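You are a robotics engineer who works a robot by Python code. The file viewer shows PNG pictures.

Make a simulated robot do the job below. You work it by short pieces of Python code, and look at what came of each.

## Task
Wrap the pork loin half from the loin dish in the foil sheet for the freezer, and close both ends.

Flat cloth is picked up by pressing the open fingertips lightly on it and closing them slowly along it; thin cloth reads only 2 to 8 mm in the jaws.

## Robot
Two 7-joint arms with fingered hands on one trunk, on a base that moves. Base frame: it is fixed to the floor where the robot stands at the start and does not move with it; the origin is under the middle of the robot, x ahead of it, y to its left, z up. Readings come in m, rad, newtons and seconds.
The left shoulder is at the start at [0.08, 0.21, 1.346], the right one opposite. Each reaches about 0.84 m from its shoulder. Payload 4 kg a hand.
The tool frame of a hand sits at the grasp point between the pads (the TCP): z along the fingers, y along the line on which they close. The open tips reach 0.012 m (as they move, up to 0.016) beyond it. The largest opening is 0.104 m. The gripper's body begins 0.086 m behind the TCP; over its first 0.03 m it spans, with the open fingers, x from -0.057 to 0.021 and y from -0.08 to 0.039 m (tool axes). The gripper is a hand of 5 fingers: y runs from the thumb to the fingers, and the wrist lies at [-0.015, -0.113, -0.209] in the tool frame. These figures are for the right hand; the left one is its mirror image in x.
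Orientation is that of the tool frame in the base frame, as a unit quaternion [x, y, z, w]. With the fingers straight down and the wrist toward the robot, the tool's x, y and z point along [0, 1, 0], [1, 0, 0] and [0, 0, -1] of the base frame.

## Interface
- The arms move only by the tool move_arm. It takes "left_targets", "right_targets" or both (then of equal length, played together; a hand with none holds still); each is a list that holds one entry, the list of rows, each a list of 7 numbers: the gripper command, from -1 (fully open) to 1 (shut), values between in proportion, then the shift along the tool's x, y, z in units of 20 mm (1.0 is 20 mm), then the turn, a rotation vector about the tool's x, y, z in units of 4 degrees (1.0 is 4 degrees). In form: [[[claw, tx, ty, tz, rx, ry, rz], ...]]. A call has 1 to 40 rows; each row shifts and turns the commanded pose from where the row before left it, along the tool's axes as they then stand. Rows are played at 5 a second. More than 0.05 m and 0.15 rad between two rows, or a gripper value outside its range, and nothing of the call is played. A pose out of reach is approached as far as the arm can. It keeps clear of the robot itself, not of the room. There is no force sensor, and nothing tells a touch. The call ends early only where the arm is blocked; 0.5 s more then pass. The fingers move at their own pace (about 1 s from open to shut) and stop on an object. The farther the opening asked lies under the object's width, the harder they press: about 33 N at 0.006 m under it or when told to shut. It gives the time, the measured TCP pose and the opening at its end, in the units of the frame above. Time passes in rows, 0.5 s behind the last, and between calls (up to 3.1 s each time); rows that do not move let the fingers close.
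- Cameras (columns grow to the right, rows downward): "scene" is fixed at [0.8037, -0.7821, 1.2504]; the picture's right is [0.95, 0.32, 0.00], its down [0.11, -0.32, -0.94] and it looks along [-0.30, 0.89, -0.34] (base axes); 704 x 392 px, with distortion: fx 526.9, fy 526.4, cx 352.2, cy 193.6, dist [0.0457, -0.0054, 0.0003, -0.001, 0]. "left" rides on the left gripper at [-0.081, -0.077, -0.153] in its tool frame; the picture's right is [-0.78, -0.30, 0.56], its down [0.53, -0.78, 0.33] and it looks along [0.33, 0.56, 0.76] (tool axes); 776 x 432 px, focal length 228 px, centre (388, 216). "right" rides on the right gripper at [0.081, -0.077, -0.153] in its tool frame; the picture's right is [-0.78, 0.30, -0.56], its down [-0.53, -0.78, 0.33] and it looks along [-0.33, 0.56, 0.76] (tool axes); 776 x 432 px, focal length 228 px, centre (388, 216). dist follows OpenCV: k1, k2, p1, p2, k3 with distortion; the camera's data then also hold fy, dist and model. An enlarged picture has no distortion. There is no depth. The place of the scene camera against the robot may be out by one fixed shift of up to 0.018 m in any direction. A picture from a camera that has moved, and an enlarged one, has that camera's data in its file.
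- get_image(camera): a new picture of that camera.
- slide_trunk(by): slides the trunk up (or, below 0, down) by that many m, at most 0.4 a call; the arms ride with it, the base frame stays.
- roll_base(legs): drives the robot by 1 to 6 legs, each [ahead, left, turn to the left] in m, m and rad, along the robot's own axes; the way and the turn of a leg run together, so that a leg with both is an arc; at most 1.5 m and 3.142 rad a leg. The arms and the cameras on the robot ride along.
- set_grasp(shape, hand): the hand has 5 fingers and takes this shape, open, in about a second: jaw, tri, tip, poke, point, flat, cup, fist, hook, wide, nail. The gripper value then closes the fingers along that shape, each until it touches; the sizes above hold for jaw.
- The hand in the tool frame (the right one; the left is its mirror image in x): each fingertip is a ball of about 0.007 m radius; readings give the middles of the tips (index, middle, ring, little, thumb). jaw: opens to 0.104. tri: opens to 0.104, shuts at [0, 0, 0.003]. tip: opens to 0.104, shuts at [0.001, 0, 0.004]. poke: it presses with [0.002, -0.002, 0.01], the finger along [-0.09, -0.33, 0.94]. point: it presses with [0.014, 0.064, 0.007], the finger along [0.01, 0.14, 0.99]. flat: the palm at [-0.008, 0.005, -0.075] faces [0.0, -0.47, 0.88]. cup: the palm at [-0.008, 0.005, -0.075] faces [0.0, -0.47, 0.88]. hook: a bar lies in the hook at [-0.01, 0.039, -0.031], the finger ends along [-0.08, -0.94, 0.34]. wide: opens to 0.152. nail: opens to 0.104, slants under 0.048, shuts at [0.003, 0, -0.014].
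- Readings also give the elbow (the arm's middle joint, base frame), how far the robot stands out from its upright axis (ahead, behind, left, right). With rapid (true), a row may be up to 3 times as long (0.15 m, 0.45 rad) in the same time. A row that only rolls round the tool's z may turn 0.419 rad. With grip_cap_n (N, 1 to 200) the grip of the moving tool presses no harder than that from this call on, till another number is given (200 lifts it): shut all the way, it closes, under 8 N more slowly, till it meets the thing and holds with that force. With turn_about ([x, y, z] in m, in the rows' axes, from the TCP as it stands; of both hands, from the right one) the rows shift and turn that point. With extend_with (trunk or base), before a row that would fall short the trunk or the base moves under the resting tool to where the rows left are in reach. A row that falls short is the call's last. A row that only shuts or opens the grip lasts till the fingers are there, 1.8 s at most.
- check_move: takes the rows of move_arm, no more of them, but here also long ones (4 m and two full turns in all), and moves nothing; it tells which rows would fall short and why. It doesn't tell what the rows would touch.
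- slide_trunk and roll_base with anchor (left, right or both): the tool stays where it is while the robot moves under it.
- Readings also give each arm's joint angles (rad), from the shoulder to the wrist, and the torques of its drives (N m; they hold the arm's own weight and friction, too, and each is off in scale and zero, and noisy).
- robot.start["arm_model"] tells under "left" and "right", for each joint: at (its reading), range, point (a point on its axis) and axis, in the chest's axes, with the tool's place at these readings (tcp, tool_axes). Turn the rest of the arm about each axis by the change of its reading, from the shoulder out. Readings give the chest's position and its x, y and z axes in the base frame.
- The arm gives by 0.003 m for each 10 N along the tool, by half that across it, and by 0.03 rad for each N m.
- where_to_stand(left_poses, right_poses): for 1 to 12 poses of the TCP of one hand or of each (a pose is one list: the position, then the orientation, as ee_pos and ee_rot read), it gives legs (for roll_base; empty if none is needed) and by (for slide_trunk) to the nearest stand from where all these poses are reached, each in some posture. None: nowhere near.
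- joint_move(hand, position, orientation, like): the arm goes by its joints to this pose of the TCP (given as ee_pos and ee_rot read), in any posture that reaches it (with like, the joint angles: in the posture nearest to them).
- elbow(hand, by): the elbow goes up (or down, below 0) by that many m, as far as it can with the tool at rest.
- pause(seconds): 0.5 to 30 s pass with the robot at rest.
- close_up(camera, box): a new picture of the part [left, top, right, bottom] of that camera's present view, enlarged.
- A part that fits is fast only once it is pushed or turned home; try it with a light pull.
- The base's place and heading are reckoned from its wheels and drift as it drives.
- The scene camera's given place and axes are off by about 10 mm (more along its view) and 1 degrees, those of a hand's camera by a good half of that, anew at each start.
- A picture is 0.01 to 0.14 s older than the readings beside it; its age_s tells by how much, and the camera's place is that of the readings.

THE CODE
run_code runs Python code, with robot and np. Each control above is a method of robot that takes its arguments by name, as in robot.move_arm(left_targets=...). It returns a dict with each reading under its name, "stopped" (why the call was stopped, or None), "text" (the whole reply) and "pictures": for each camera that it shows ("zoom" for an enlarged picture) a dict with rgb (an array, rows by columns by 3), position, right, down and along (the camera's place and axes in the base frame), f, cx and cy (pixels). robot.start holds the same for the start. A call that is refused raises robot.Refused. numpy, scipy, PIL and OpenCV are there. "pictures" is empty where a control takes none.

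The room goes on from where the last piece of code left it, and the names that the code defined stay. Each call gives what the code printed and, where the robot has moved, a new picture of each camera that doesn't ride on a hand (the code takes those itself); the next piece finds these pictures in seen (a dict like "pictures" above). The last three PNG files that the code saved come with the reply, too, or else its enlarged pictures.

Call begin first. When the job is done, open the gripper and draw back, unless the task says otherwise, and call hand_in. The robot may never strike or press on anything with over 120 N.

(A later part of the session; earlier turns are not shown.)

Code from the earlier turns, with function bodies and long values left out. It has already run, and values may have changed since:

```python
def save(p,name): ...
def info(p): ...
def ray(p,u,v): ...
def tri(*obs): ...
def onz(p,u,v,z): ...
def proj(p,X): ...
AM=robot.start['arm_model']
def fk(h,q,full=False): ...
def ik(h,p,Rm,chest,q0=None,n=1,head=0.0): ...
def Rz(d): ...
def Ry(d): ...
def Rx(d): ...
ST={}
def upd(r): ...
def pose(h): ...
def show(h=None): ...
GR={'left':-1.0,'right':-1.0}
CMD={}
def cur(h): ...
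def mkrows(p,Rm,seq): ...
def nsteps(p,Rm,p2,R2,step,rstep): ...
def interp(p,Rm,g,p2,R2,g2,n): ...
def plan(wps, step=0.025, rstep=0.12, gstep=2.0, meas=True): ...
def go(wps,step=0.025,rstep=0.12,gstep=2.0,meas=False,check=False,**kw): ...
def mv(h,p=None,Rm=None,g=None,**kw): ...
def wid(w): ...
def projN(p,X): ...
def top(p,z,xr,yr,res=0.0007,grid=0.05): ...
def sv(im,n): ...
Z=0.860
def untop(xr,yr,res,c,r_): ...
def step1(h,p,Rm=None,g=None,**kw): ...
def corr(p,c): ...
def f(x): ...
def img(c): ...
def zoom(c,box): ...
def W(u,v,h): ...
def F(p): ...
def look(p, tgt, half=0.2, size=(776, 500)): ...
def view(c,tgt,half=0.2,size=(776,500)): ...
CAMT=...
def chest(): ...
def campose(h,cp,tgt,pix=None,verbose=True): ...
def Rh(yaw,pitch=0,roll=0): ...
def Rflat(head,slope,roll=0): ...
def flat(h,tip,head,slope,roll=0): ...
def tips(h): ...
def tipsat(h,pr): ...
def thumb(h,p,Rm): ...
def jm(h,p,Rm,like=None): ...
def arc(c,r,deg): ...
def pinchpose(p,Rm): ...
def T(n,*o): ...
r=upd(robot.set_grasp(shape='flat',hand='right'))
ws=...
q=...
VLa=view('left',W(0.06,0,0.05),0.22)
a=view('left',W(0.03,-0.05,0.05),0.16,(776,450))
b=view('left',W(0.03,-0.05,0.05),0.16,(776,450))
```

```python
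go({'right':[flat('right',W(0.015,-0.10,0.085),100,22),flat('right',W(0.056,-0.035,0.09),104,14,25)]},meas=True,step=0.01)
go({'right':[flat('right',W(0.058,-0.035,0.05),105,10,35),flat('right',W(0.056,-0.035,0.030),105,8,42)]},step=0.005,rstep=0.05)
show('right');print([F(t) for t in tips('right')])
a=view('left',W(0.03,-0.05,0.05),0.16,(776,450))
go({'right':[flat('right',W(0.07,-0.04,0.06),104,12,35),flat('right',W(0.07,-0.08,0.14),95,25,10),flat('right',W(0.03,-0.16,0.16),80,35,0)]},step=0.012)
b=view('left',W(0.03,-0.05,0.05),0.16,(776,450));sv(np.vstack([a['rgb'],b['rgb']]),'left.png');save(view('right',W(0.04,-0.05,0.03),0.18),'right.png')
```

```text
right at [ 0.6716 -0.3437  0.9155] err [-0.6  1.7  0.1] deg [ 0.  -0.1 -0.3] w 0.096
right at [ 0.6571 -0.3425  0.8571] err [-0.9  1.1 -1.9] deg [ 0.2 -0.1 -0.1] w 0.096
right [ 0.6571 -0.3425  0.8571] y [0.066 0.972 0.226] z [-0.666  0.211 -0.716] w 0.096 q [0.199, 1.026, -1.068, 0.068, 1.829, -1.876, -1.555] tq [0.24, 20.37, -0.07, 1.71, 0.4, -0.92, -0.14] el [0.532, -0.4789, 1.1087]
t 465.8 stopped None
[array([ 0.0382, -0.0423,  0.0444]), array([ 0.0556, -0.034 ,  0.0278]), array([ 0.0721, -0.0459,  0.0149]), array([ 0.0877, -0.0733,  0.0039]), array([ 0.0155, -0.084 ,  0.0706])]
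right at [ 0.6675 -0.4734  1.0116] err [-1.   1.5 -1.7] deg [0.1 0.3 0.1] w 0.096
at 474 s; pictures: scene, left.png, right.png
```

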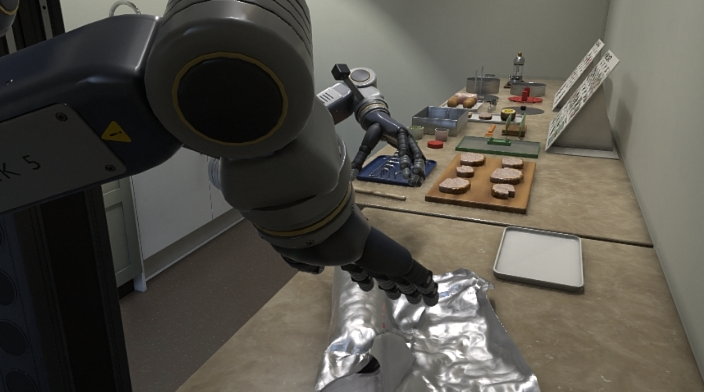

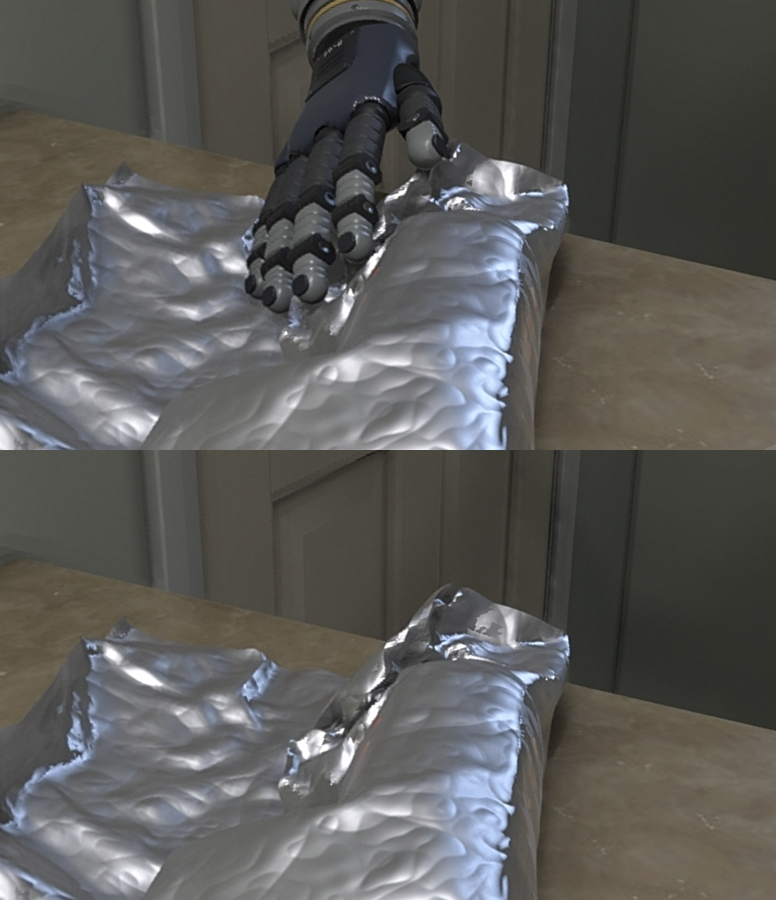

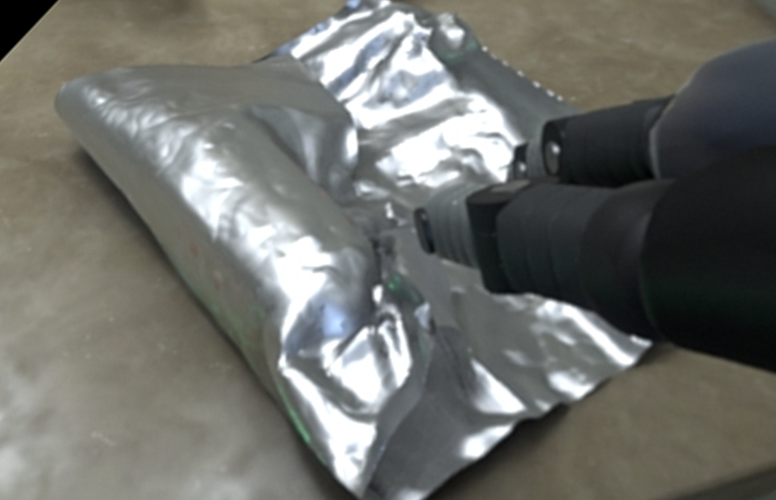

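```python
r=upd(robot.set_grasp(shape='jaw',hand='right'));GR['right']=-1
mv('right',[0.66,-0.42,1.05],Rh(35),meas=True)
jm('right',W(0.17,-0.02,0.15),Rh(17,8),like=[-0.2,0.7,0.1,1.2,-0.1,-1.4,0.1])
mv('right',g=wid(0.036),meas=True)
VRa=view('right',W(0.17,0.0,0.03),0.11);VLa=view('left',W(0.16,0,0.04),0.11);zs=zoom('scene',[420,250,570,392])
save(VRa,'right.png');save(VLa,'left.png');save(zs,'zs.png')
```

```text
right at [ 0.6593 -0.4198  1.0514] err [-0.7  0.2  1.4] deg [ 0.3 -0.4 -0.4] w 0.1006
ik 0.0 [-0.4   0.86  0.01  1.24 -0.05 -1.59  0.08]
right [ 0.7908 -0.1956  1.0107] y [ 0.947  0.291 -0.136] z [-0.132 -0.034 -0.991] w 0.1006 q [-0.403, 0.846, 0.021, 1.269, -0.052, -1.604, 0.072] tq [0.4, 19.53, -0.61, 5.25, 0.01, 0.98, -0.1] el [0.4848, -0.3268, 1.0615]
t 483.1 stopped None
right at [ 0.7908 -0.1956  1.0106] err [ 0.   0.  -0.1] deg [-0.2 -0.   0. ] w 0.0356
at 487 s; pictures: scene, right.png, left.png, zs.png
```

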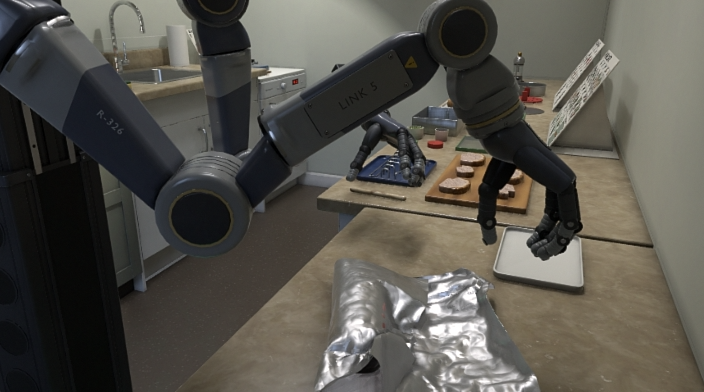

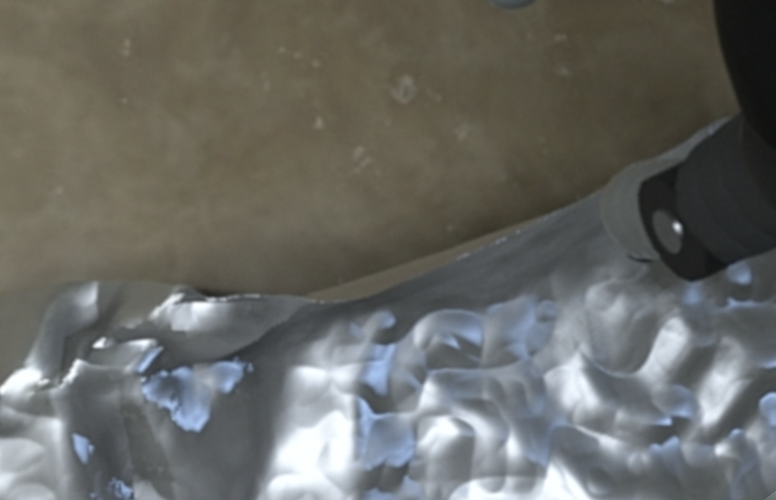

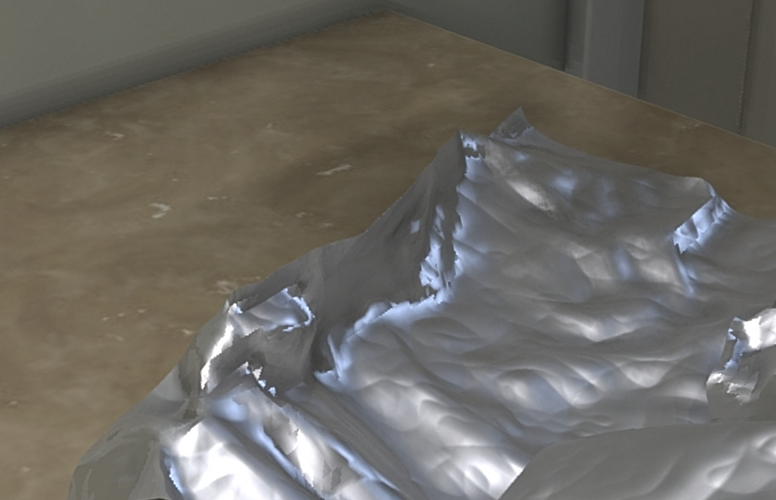

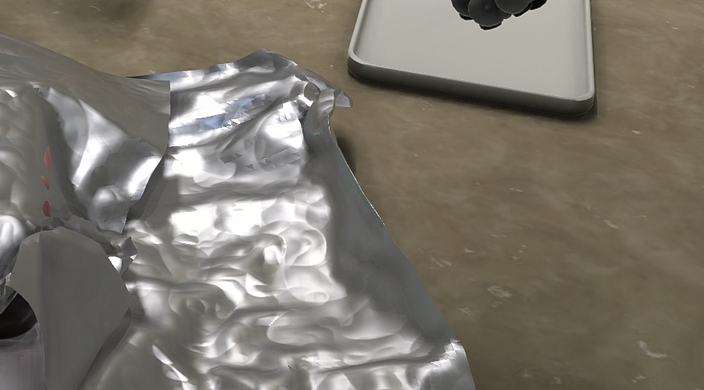

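```python
def dens(pl,n=30):
    pl=np.array(pl,float);return np.vstack([np.linspace(pl[i],pl[i+1],n) for i in range(len(pl)-1)])
def curve(A,pa,others):
    for q in pa:
        o,d=ray(A,*q);ts=np.arange(0.1,0.7,0.0005);X=o+ts[:,None]*d;c=0
        for B,pb in others:
            u,v=projN(B,X);D=dens(pb);dist=np.linalg.norm(X-B['position'],axis=1)
            c=c+(np.sqrt(((np.stack([u,v],1)[:,None]-D[None])**2).sum(-1)).min(1)/B['f']*dist)**2
        c=np.where(X[:,2]>Z-0.005,c,9);k=np.argmin(c);print(q,F(X[k]),round(float(np.sqrt(c[k])),4))
curve(VRa,[(190,289),(260,296),(330,301),(400,283),(470,254),(540,218),(600,190),(727,118)],[(VLa,[(232,293),(290,262),(362,234),(410,185),(461,129)]),(zs,[(333,92),(331,130),(350,175),(385,225),(420,290),(458,342)])])
print(ST['right_fingertips'])
```

```text
(190, 289) [0.1692 0.0561 0.053 ] 0.0025
(260, 296) [0.1622 0.04   0.0563] 0.0016
(330, 301) [0.1564 0.0234 0.0555] 0.0034
(400, 283) [0.1557 0.0053 0.0584] 0.0004
(470, 254) [ 0.1585 -0.0153  0.0556] 0.0015
(540, 218) [ 0.1637 -0.0383  0.0512] 0.0014
(600, 190) [ 0.1673 -0.0583  0.049 ] 0.0013
(727, 118) [ 0.1811 -0.1104  0.0356] 0.0086
[[0.0062, 0.0236, 0.003], [-0.0119, 0.0248, 0.004], [-0.0284, 0.0261, 0.0001], [-0.0426, 0.0269, -0.0111], [0.0003, -0.0253, 0.0031]]
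at 487 s; pictures: none, as the robot has not moved
```

```python
RQ=Rh(22,3)
mv('right',W(0.157,0.003,0.08),RQ,meas=True,step=0.012)
mv('right',W(0.157,0.003,0.043),RQ,meas=True,step=0.006)
a=view('left',W(0.15,0,0.05),0.1,(776,400))
mv('right',g=1,gstep=0.2,grip_cap_n=15)
upd(robot.pause(seconds=0.5))
show('right');print([F(t) for t in tips('right')])
ws=[pinchpose(arc((0.03,0.003),r_,a_),Rh(y_,pt)) for a_,pt,r_,y_ in [(25,12,0.138,20),(38,18,0.142,18)]]
go({'right':ws},step=0.006,rstep=0.06)
b=view('left',W(0.08,0,0.05),0.18,(776,500))
sv(np.vstack([a['rgb'],b['rgb']]),'left.png');save(zoom('scene',[290,200,570,392]),'zs.png')
```

```text
right at [ 0.7698 -0.1783  0.9391] err [-1.5 -1.1 -0.9] deg [-0.3  0.1 -0.3] w 0.0364
right at [ 0.7717 -0.1765  0.9021] err [ 0.4  0.7 -0.9] deg [-0.4  0.2  0.3] w 0.0364
right at [ 0.7717 -0.1763  0.9024] err [ 0.4  0.9 -0.6] deg [-0.3  0.2  0.3] w 0.0
right [ 0.7717 -0.1763  0.9024] y [ 0.924  0.378 -0.059] z [-0.052 -0.028 -0.998] w 0.0 q [-0.429, 0.586, -0.005, 1.278, -0.024, -1.274, 0.042] tq [0.35, 17.4, -0.62, 5.88, -0.01, 1.09, -0.07] el [0.4244, -0.3477, 1.0138]
t 496.8 stopped None
[array([0.1608, 0.0123, 0.0367]), array([ 0.1585, -0.0077,  0.0384]), array([ 0.1594, -0.0244,  0.0425]), array([ 0.1626, -0.0384,  0.0545]), array([0.1508, 0.0023, 0.0388])]
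right at [ 0.759  -0.1805  0.9551] err [1.  0.8 0.9] deg [ 0.2 -0.1  0.1] w 0.0
at 501 s; pictures: scene, left.png, zs.png
```

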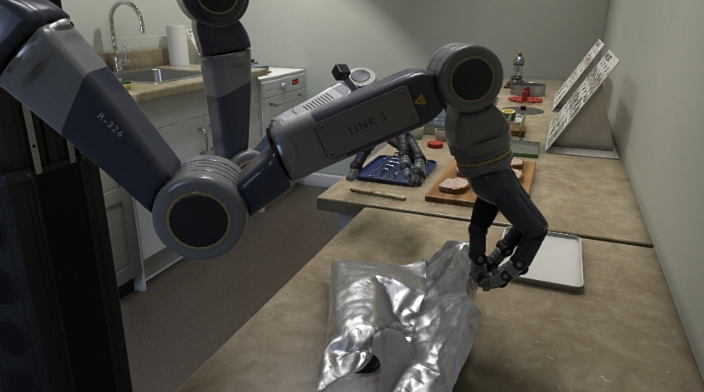

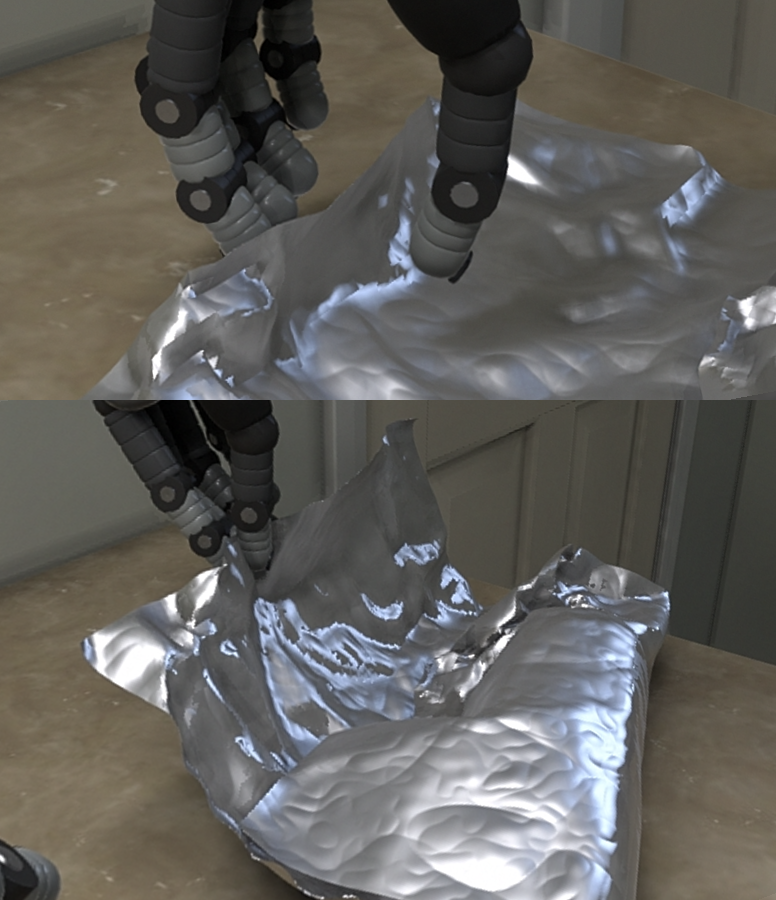

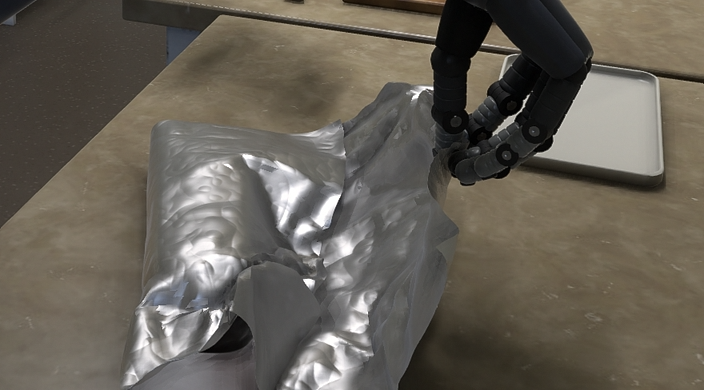

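```python
r=upd(robot.set_grasp(shape='flat',hand='left'));GR['left']=-1
HL=-73
go({'left':[flat('left',W(-0.02,0.13,0.14),HL,25),flat('left',W(-0.010,0.025,0.10),HL,17)]},meas=True,step=0.018)
mv('left',*flat('left',W(-0.010,0.025,0.080),HL,17),meas=True,step=0.007)
t0=np.array(ST['left_joint torques']);print(t0)
for h in np.arange(0.076,0.058,-0.002):
    step1('left',*flat('left',W(-0.010,0.025,h),HL,17))
    if t0[3]-ST['left_joint torques'][3]>0.7: break
print(h,[F(t) for t in tips('left')])
save(view('left',W(0.0,0.03,0.05),0.14),'left.png');save(zoom('scene',[290,200,570,392]),'zs.png')
```

```text
left at [ 0.5652 -0.1131  0.9196] err [-0.5 -1.4 -0.6] deg [0.3 0.1 0.1] w 0.0
left at [ 0.566  -0.1116  0.8998] err [ 0.3  0.1 -0.4] deg [-0.3 -0.  -0. ] w 0.0
[-0.14 -1.01 -1.12  4.6   1.55  0.19  0.07]
[ 0.5657 -0.1117  0.8962] [ 0.5664 -0.1112  0.8951] [ 0.7  0.5 -1.1] [-0.16, -0.85, -1.05, 4.29, 1.62, 0.15, 0.06] 0.0 None
[ 0.5657 -0.1117  0.8942] [ 0.5662 -0.1131  0.8913] [ 0.5 -1.4 -2.9] [-0.11, -1.24, -0.99, 4.34, 1.54, 0.21, 0.03] 0.0 None
[ 0.5657 -0.1117  0.8922] [ 0.5664 -0.1117  0.8908] [ 0.7 -0.  -1.4] [-0.21, -0.52, -1.17, 4.3, 1.6, 0.21, 0.05] 0.0 None
[ 0.5657 -0.1117  0.8902] [ 0.5664 -0.1114  0.889 ] [ 0.7  0.3 -1.2] [-0.31, -1.8, -0.93, 4.24, 1.57, 0.19, 0.02] 0.0 None
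[ 0.5657 -0.1117  0.8882] [ 0.5671 -0.1117  0.8876] [ 1.4 -0.  -0.6] [0.35, -0.57, -1.23, 4.29, 1.73, 0.17, 0.08] 0.0 None
[ 0.5657 -0.1117  0.8862] [ 0.5659 -0.1113  0.8856] [ 0.2  0.4 -0.6] [-0.36, -1.47, -0.85, 4.26, 1.49, 0.13, 0.02] 0.0 None
[ 0.5657 -0.1117  0.8842] [ 0.566  -0.1112  0.8839] [ 0.3  0.5 -0.3] [-0.31, -1.78, -0.93, 4.34, 1.57, 0.15, 0.01] 0.0 None
[ 0.5657 -0.1117  0.8822] [ 0.5657 -0.1115  0.8809] [-0.   0.2 -1.3] [0.34, -0.54, -1.24, 3.95, 1.47, 0.17, 0.01] 0.0 None
[ 0.5657 -0.1117  0.8802] [ 0.5661 -0.1133  0.8784] [ 0.4 -1.6 -1.8] [-0.37, -0.33, -1.11, 3.7, 0.86, 0.29, 0.09] 0.0 None
0.059999999999999984 [array([-0.0313,  0.0377,  0.0588]), array([-0.0111,  0.0232,  0.0621]), array([0.0116, 0.0331, 0.0623]), array([0.0341, 0.0562, 0.0714]), array([-0.0614,  0.0788,  0.0763])]
at 517 s; pictures: scene, left.png, zs.png
```

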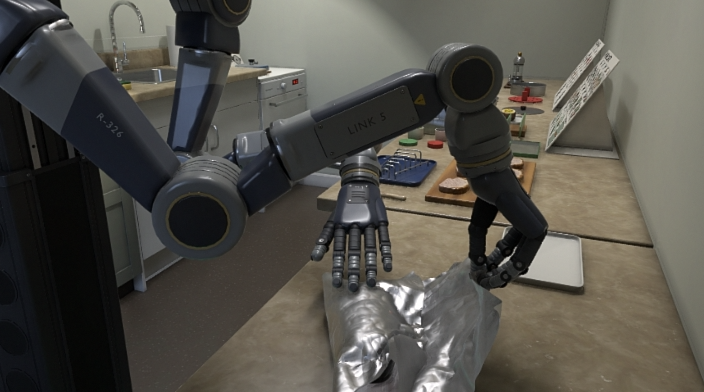

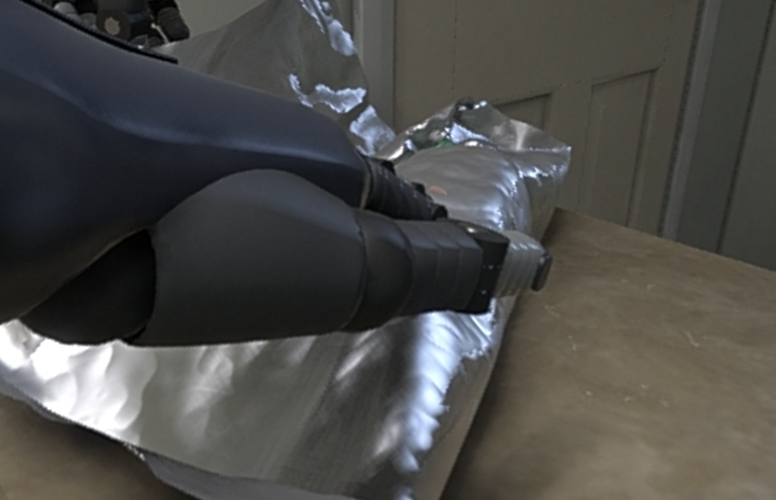

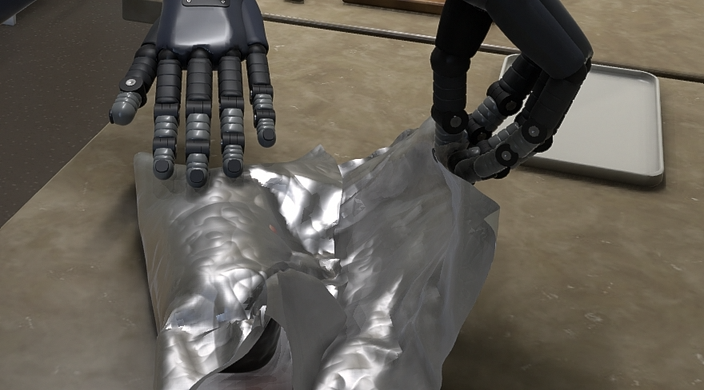

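```python
zs=zoom('scene',[290,200,570,392]);VL=view('left',W(0.0,0.03,0.05),0.14);VR=view('right',W(0.03,0.0,0.04),0.2)
T('left shoulder',(zs,137,153),(VL,420,470))
print('loin end',F(onz(zs,240,373,Z+.004)),'before',F(onz(zs,225,351,Z+.004)))
print('near outline now',F(onz(zs,148,260,Z+.03)),F(onz(zs,160,330,Z+.03)),'before',F(onz(zs,147,200,Z+.03)),F(onz(zs,143,290,Z+.03)))
print('near base L view',F(onz(VL,545,240,Z+.015)),F(onz(VL,490,370,Z+.015)),F(onz(VL,450,470,Z+.015)))
save(VR,'right.png')
```

```text
left shoulder [-0.0514  0.1105  0.032 ] [0.0017, 0.0017]
loin end [ 0.0169 -0.0872  0.004 ] before [ 0.0089 -0.069   0.004 ]
near outline now [-0.0369 -0.0206  0.03  ] [-0.0263 -0.0863  0.03  ] before [-0.0419  0.0485  0.03  ] [-0.0378 -0.0506  0.03  ]
near base L view [-0.0284 -0.0902  0.015 ] [-0.0427  0.0356  0.015 ] [-0.0494  0.0888  0.015 ]
at 522 s; pictures: right.png
```

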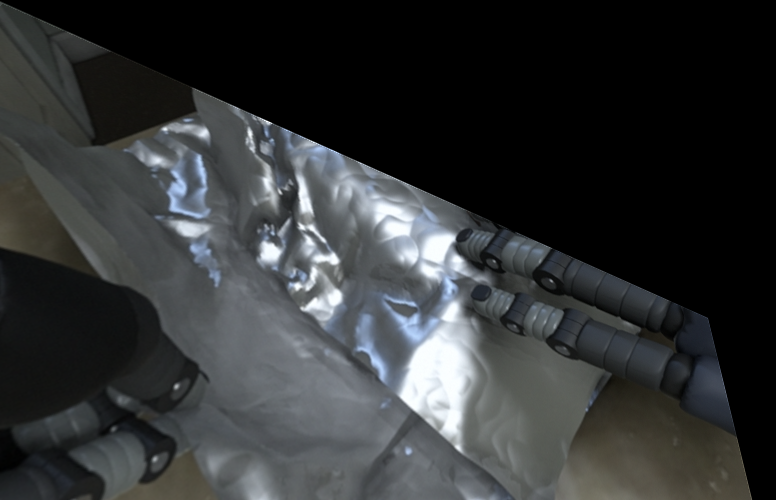

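```python
z1=zoom('scene',[290,200,570,392])
upd(robot.pause(seconds=3))
z2=zoom('scene',[290,200,570,392])
sv(np.vstack([z1['rgb'],z2['rgb']]),'zs.png');show()
```

```text
left [ 0.5669 -0.1113  0.8787] y [ 0.286 -0.937  0.201] z [ 0.061 -0.192 -0.979] w 0.0 q [1.367, -0.208, -1.096, 1.868, 0.67, -1.71, -1.435] tq [-0.14, -1.09, -1.18, 3.81, 1.1, 0.06, 0.05] el [0.2575, -0.0551, 0.9836]
right [ 0.7592 -0.1818  0.9552] y [ 0.904  0.296 -0.308] z [-0.294 -0.092 -0.951] w 0.0 q [-0.438, 0.819, 0.007, 1.148, -0.04, -1.632, 0.105] tq [0.2, 20.01, -0.74, 5.34, -0.02, 0.7, -0.07] el [0.4757, -0.3219, 1.0552]
t 528.6 stopped None
at 529 s; pictures: scene, zs.png
```

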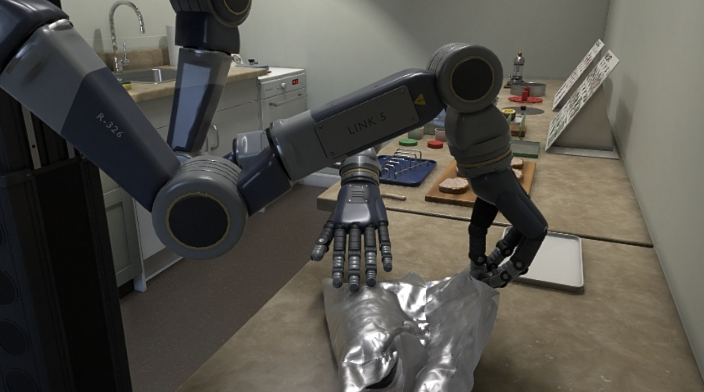

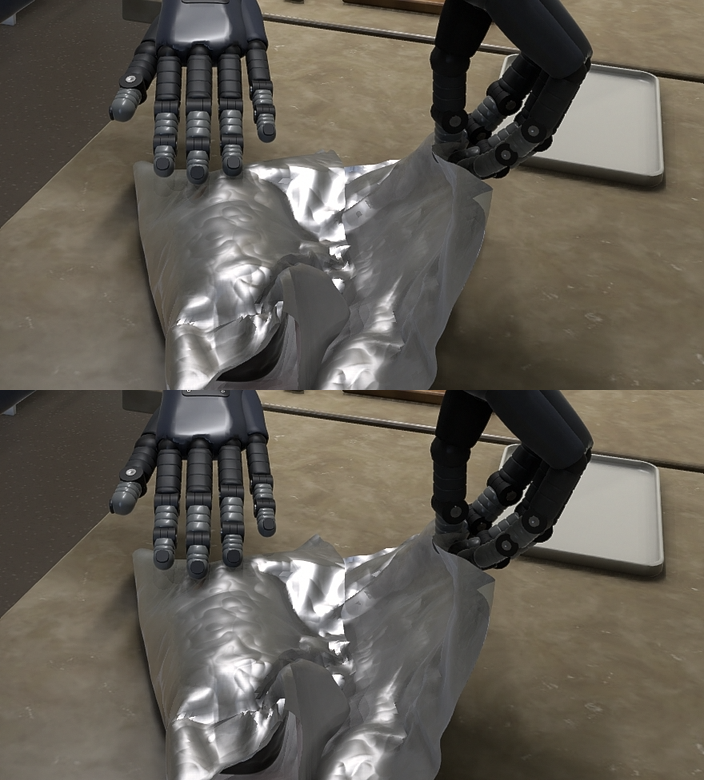

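```python
a1,a2,a3=onz(z2,137,165,Z+.032),onz(z2,150,290,Z+.03),onz(z2,166,375,Z+.03)
print(F(a1),F(a2),F(a3),F(onz(z2,255,390,Z+.004)))
C=W(0.009,-0.028,0);YAW=26;RY=Rz(YAW);print(C,F(pose('right')[0]),[F(t) for t in tips('left')][:3])
ws=[pinchpose(arc((0.03,0.003),0.143,a_),Rh(y_,pt)) for a_,pt,y_ in [(50,16,21),(65,10,24),(80,4,26),(90,0,26)]]
go({'right':ws},step=0.011,rstep=0.08)
save(zoom('scene',[290,160,570,392]),'zs.png');save(view('left',W(0.0,0.03,0.07),0.16),'left.png');save(img('right'),'right.png')
```

```text
[-0.0516  0.0919  0.032 ] [-0.0338 -0.0505  0.03  ] [-0.0213 -0.1223  0.03  ] [ 0.0246 -0.1005  0.004 ]
[ 0.6388 -0.2501  0.86  ] [0.1382 0.0086 0.0952] [array([-0.0278,  0.0726,  0.0589]), array([-0.0082,  0.0561,  0.059 ]), array([0.0138, 0.0613, 0.0625])]
right at [ 0.6649 -0.2333  1.0098] err [ 0.5  1.  -0.2] deg [-0.1  0.1  0.3] w 0.0
at 534 s; pictures: scene, zs.png, left.png, right.png
```

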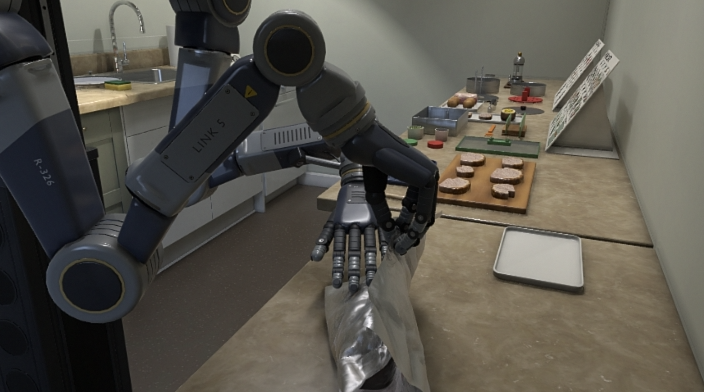

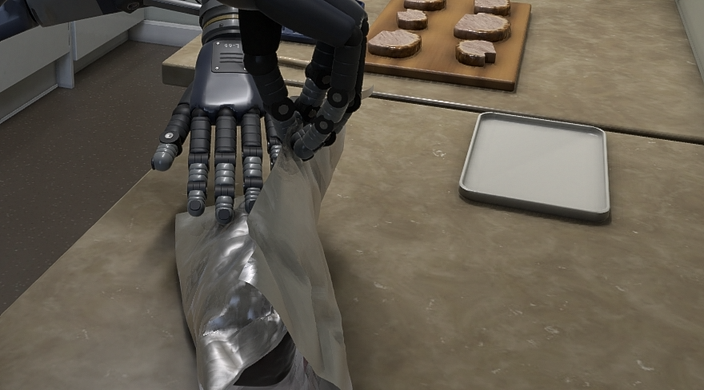

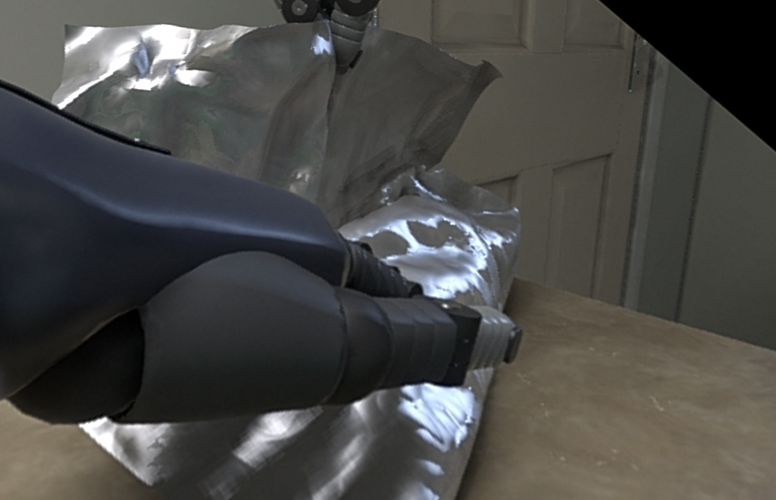

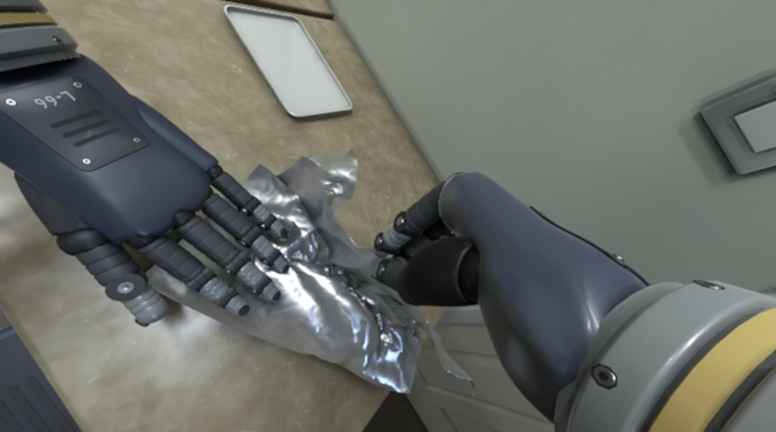

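```python
pL,RL=CMD['left']
go({'left':[(pL+[0,0,0.012],RL),(pL+[0,0,0.03]+RY@[-0.02,0.06,0],RL),(pL+[0,0,0.07]+RY@[-0.02,0.16,0],RL)],
    'right':[pinchpose(arc((0.026,0.055),0.09,a_),Rh(26,pt)) for a_,pt in [(92,-1),(100,-4),(115,-10)]]},step=0.02)
go({'right':[pinchpose(arc((0.026,0.055),0.09,a_),Rh(26,pt)) for a_,pt in [(130,-16),(145,-22),(160,-26)]]},step=0.009,rstep=0.08)
show()
save(zoom('scene',[270,180,550,392]),'zs.png');save(view('left',W(0.0,0.03,0.05),0.16),'left.png');save(img('right'),'right.png')
```

```text
left at [0.477  0.0244 0.9478] err [-0.6  1.1 -2.4] deg [-0.1 -0.  -0. ] w 0.0
right at [ 0.6267 -0.2523  1.001 ] err [0.7 0.7 0.5] deg [-0.   0.2  0.3] w 0.0
right at [ 0.5832 -0.2728  0.9507] err [-0.1  1.1  1.3] deg [ 0.  -0.2  0.3] w 0.0
left [0.4766 0.0241 0.9479] y [ 0.287 -0.938  0.193] z [ 0.056 -0.185 -0.981] w 0.0 q [-0.674, -0.258, 1.328, 2.091, 1.216, -2.021, -1.365] tq [-0.07, -0.78, 0.47, 3.69, 1.46, 0.19, 0.04] el [0.2144, 0.0492, 0.9848]
right [ 0.5832 -0.2728  0.9507] y [0.805 0.398 0.441] z [ 0.396  0.194 -0.897] w 0.0 q [-0.37, -0.501, 0.061, 2.227, 0.244, -0.637, -0.237] tq [0.95, 0.15, -0.84, 6.42, 0.04, 1.41, -0.01] el [0.1387, -0.4665, 1.0248]
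t 539.8 stopped None
at 540 s; pictures: scene, zs.png, left.png, right.png
```

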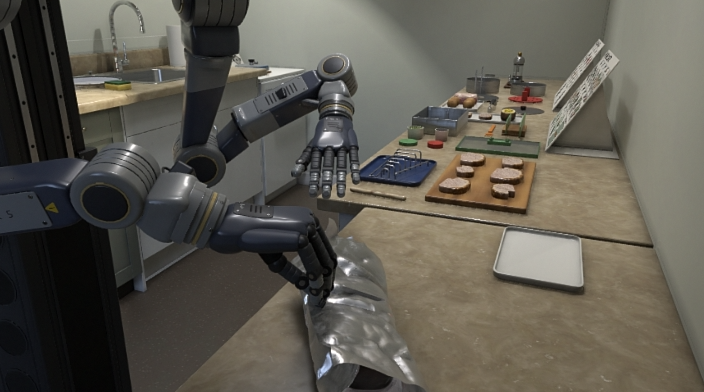

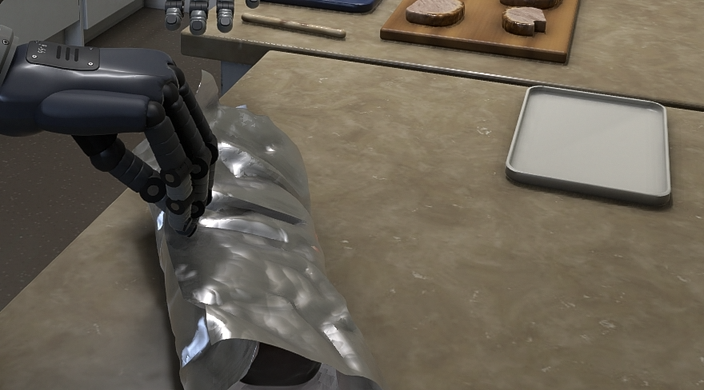

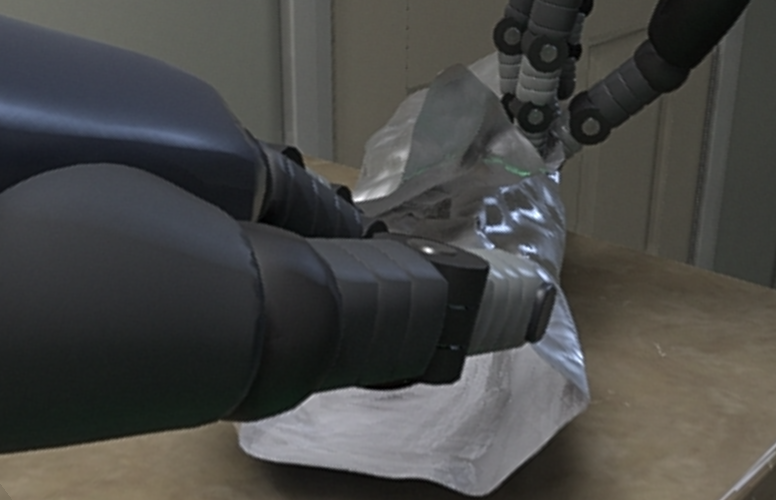

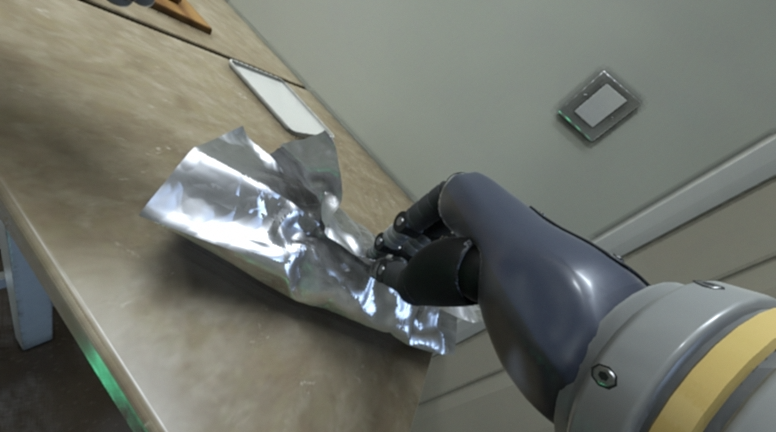

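```python
pL,RL=CMD['left']
wl=[flat('left',W(0.0,0.21,0.135),-66,24),flat('left',W(0.03,0.21,0.14),-66,30),flat('left',W(0.06,0.21,0.14),-66,34)]
go({'right':[pinchpose(W(u_,0.003,h_),Rh(26,pt)) for u_,h_,pt in [(-0.063,0.066,-28),(-0.061,0.048,-30),(-0.056,0.036,-30)]],'left':wl},step=0.008,rstep=0.08)
show('right');print([F(t) for t in tips('right')])
save(zoom('scene',[270,180,550,392]),'zs.png');save(view('left',W(0.0,0.03,0.05),0.16),'left.png');save(view('right',W(0,0.05,0.04),0.14),'right.png')
```

```text
right at [ 0.5867 -0.2727  0.9006] err [1.4 0.2 1.1] deg [-0.2  0.1  0.3] w 0.0
left at [0.5477 0.0608 0.9897] err [ 0.5  1.5 -1.7] deg [-0.4  0.2  0.1] w 0.0
right [ 0.5867 -0.2727  0.9006] y [0.777 0.385 0.497] z [ 0.447  0.218 -0.867] w 0.0 q [-0.449, -0.555, 0.096, 2.042, 0.339, -0.337, -0.314] tq [0.6, -1.4, -0.38, 5.7, -0.01, 1.13, -0.08] el [0.1312, -0.4812, 1.027]
t 543.0 stopped None
[array([-0.0523,  0.0111,  0.0387]), array([-0.0533, -0.0087,  0.0374]), array([-0.0573, -0.0256,  0.0401]), array([-0.0622, -0.0399,  0.0512]), array([-0.0592,  0.0024,  0.0358])]
at 543 s; pictures: scene, zs.png, left.png, right.png
```

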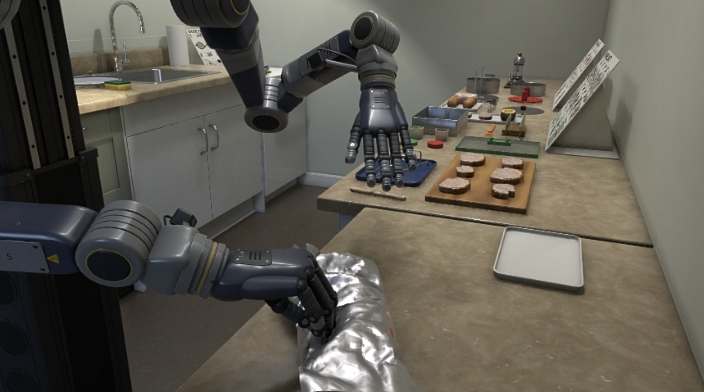

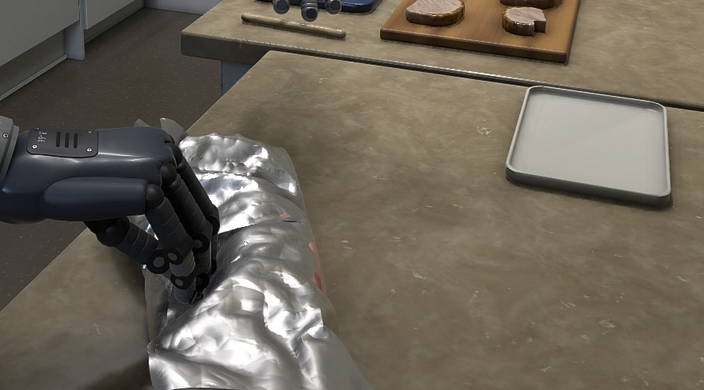

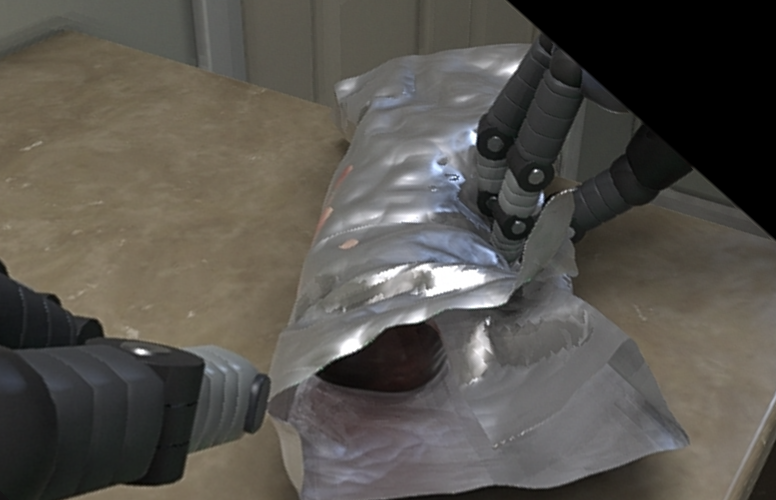

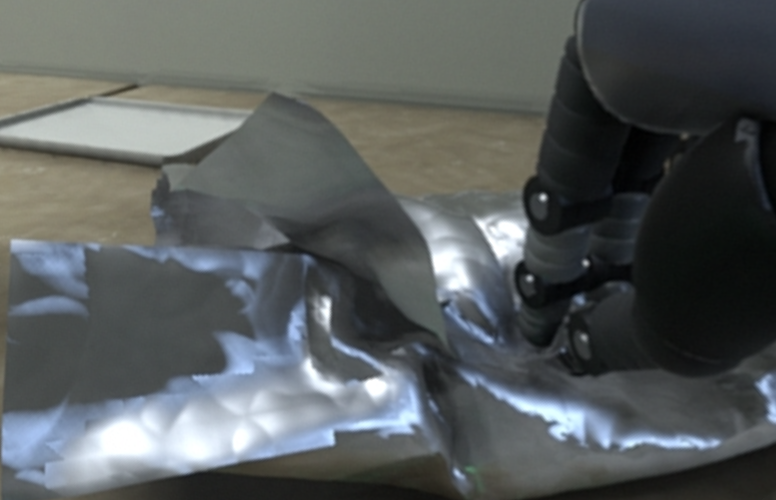

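```python
p,Rm=CMD['right']
mv('right',p-Rm[:,1]*0.016+[0,0,0.012],Rh(26,-22),g=wid(0.032),gstep=0.3)
p,Rm=CMD['right']
mv('right',p+RY@[-0.02,0,0.035],step=0.008)
a=view('left',W(0.0,0.03,0.05),0.16)
print([F(t) for t in tips('right')])
save(a,'left.png');save(view('right',W(-0.02,0.03,0.04),0.15),'right.png');save(zoom('scene',[270,180,550,392]),'zs.png')
```

```text
right at [ 0.5732 -0.2792  0.9041] err [ 0.3 -0.3  0.6] deg [0.2 0.2 0.4] w 0.0314
right at [ 0.554  -0.2871  0.9391] err [-0.9  0.6  0.6] deg [0.2 0.1 0.4] w 0.0313
[array([-0.0698,  0.0097,  0.0846]), array([-0.0697, -0.0074,  0.0842]), array([-0.0701, -0.0241,  0.0876]), array([-0.0734, -0.0394,  0.0987]), array([-0.1136,  0.0042,  0.0677])]
at 546 s; pictures: scene, left.png, right.png, zs.png
```

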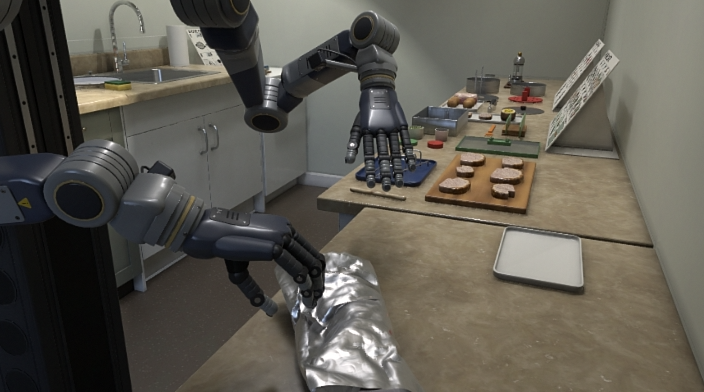

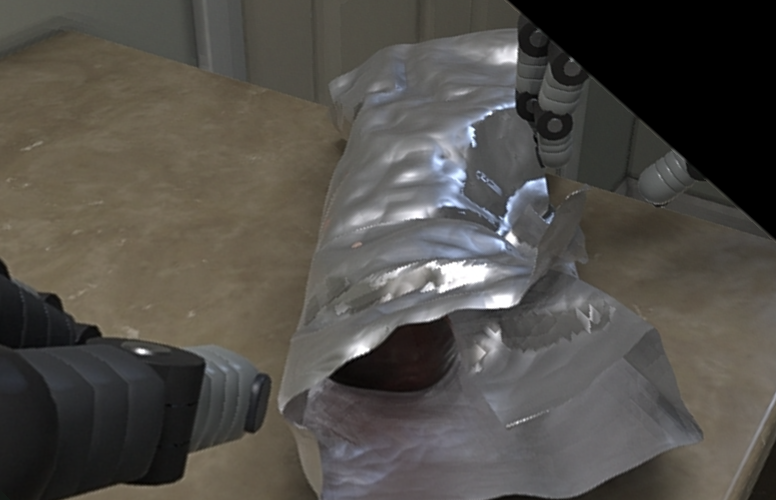

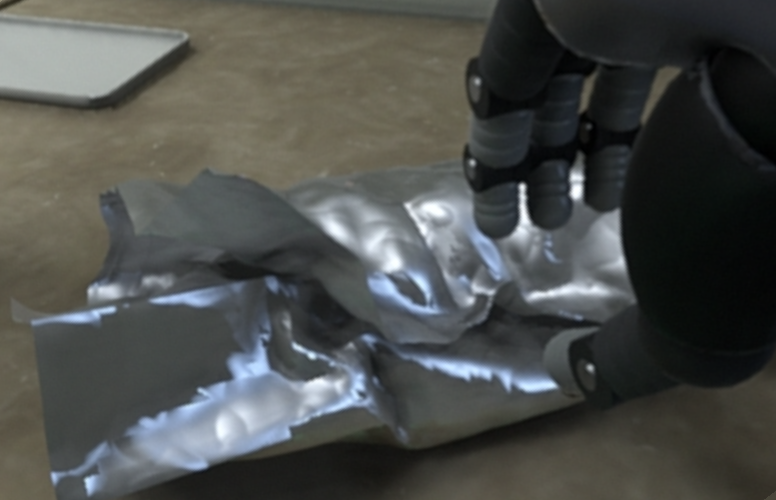

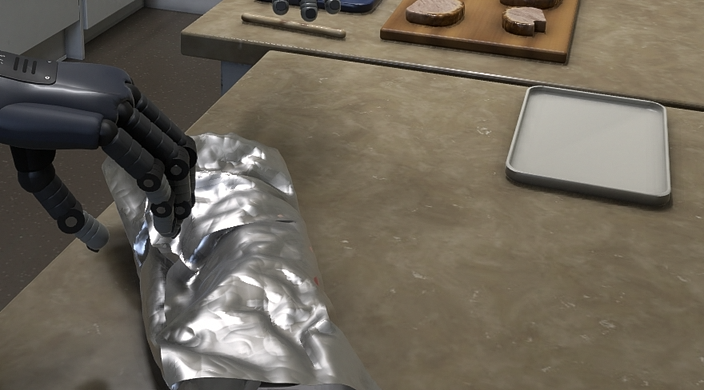

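```python
mv('right',W(-0.12,-0.03,0.16),Rh(26,-10),meas=True)
mv('right',[0.55,-0.50,1.03],Rh(35,0,10),meas=True)
o=campose('right',W(0.0,-0.42,0.17),W(-0.01,-0.1,0.03),verbose=False)
for t in o[:8]:
    print(round(t[0],2),t[1],t[2],'rightz',round((t[3]@CAMT['right'][1])[2],2),t[4].round(2))
o2=campose('left',W(-0.03,0.02,0.36),W(-0.01,0.0,0.03),pix=(540,230),verbose=False)
for t in o2[:8]:
    print(round(t[0],2),t[1],t[2],t[4].round(2))
```

```text
right at [ 0.5463 -0.3294  1.02  ] err [2.2 0.3 0. ] deg [ 0.1 -0.1  0. ] w 0.0309
right at [ 0.5484 -0.502   1.0299] err [-1.6 -2.  -0.1] deg [ 0.1  0.  -0.1] w 0.0309
3.24 345 [ 0.7174 -0.2169  1.0716] [-0.84  0.96  0.56  1.5  -0.37 -1.84 -0.78]
3.26 330 [ 0.7055 -0.1916  1.07  ] [-0.89  0.93  0.61  1.6  -0.5  -1.85 -0.61]
3.3 0 [ 0.7223 -0.2444  1.0728] [-0.79  0.99  0.47  1.39 -0.22 -1.86 -0.92]
3.38 15 [ 0.72   -0.2722  1.0734] [-0.77  1.03  0.43  1.3  -0.13 -1.87 -1.09]
3.38 315 [ 0.6875 -0.1703  1.0679] [-0.94  0.89  0.63  1.7  -0.61 -1.87 -0.41]
3.53 30 [ 0.7106 -0.2986  1.0734] [-0.77  1.06  0.38  1.21 -0.04 -1.9  -1.26]
3.66 300 [ 0.6646 -0.1544  1.0656] [-0.97  0.83  0.61  1.79 -0.71 -1.92 -0.19]
3.74 45 [ 0.6947 -0.3216  1.0727] [-0.78  1.08  0.34  1.15  0.04 -1.94 -1.42]
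at 551 s; pictures: scene
```

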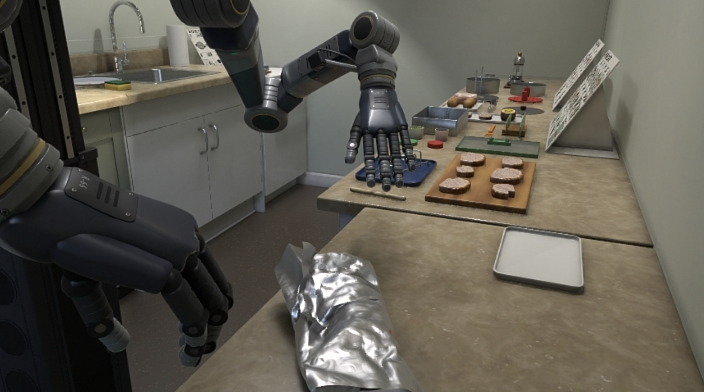

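```python
r=upd(robot.set_grasp(shape='jaw',hand='left'));GR['left']=-1
o=campose('right',W(-0.03,-0.36,0.17),W(-0.01,-0.1,0.03),pix=(200,200),verbose=False)
for t in o[:8]:
    print(round(t[0],2),t[1],t[2],'rightz',round((t[3]@CAMT['right'][1])[2],2),t[4].round(2))
jm('left',np.array([0.66,-0.13,1.10]),Rh(0),like=AM['left']['at'])
L=img('left');Vt=view('left',W(-0.02,0,0.04),0.2,(776,600));save(Vt,'left.png')
save(view('right',W(-0.02,-0.05,0.03),0.18),'right.png')
```

```text
ik 0.0 [-0.78  0.73  0.39  2.   -0.55 -1.99  0.  ]
left [ 0.6598 -0.1316  1.0989] y [ 1.    -0.006 -0.001] z [-0.001  0.001 -1.   ] w 0.0997 q [-1.272, 1.065, 1.037, 2.021, -0.965, -1.644, -0.389] tq [0.28, 13.21, -3.75, 1.27, 0.64, 0.62, 0.01] el [0.3482, -0.2391, 1.121]
t 556.8 stopped None
at 557 s; pictures: scene, left.png, right.png
```

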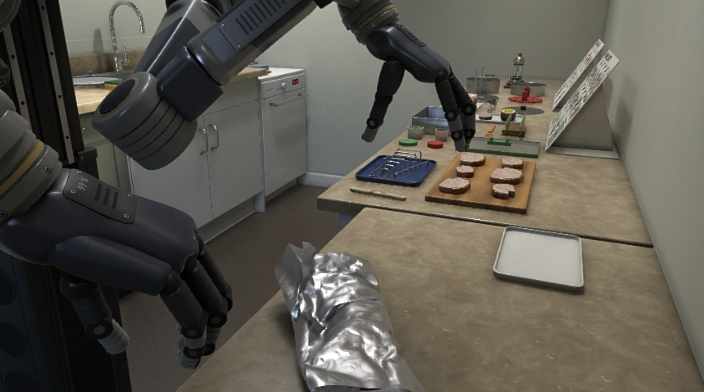

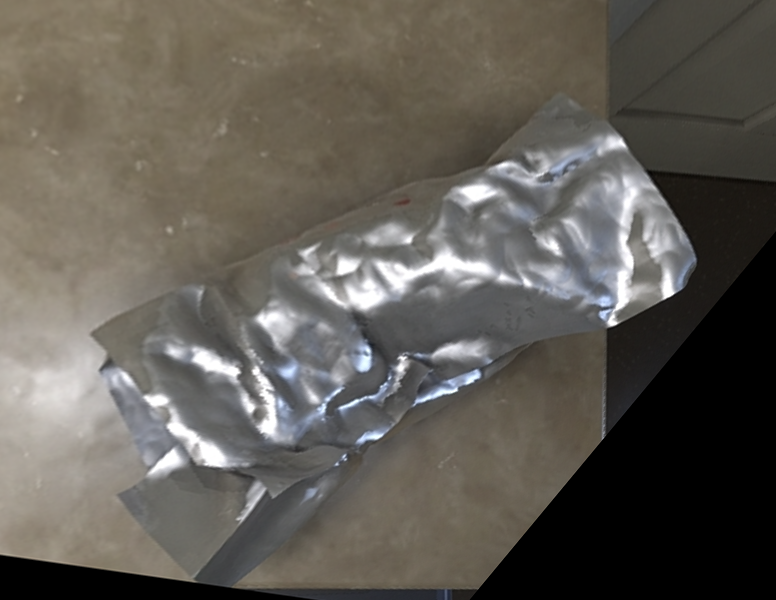

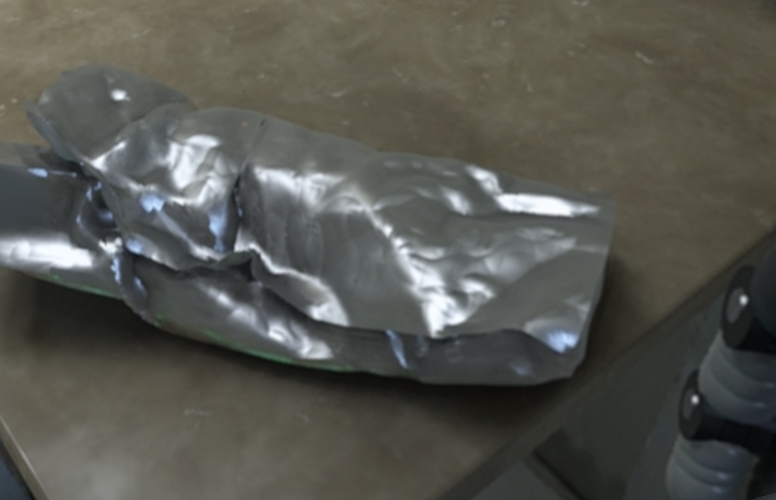

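```python
print('loin left end',F(onz(a,390,391,Z+.004)),'sides',F(onz(a,328,382,Z+.025)),F(onz(a,455,345,Z+.025)))
print('left bottom edge',F(onz(a,480,497,Z+.005)),F(onz(a,700,438,Z+.02)))
for n,q,h in [('far side',(300,243),.03),('far side',(400,187),.03),('far side',(470,170),.03),('near',(400,418),.02),('near',(500,365),.02),('near',(345,462),.02),('R top edge',(650,175),.07),('R top edge',(695,260),.06),('R far',(560,95),.03),('L top edge',(150,400),.06),('L bottom',(120,420),.005),('flare',(200,578),.04),('flare corner',(118,495),.04)]:
    print(n,F(onz(Vt,*q,Z+h)))
```

```text
loin left end [-0.0033  0.0648  0.004 ] sides [0.019  0.0852 0.025 ] [-0.029   0.0592  0.025 ]
left bottom edge [-0.0398  0.1209  0.005 ] [-0.1192  0.1005  0.02  ]
far side [0.0274 0.0274 0.03  ]
far side [ 0.0329 -0.0346  0.03  ]
far side [ 0.0258 -0.0745  0.03  ]
near [-0.0791  0.0187  0.02  ]
near [-0.0781 -0.0439  0.02  ]
near [-0.0866  0.055   0.02  ]
R top edge [-0.0209 -0.1442  0.07  ]
R top edge [-0.0705 -0.1516  0.06  ]
R far [ 0.0438 -0.1422  0.03  ]
L top edge [-0.0155  0.1229  0.06  ]
L bottom [-0.0151  0.1518  0.005 ]
flare [-0.1014  0.1403  0.04  ]
flare corner [-0.0487  0.1581  0.04  ]
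at 557 s; pictures: none, as the robot has not moved
```

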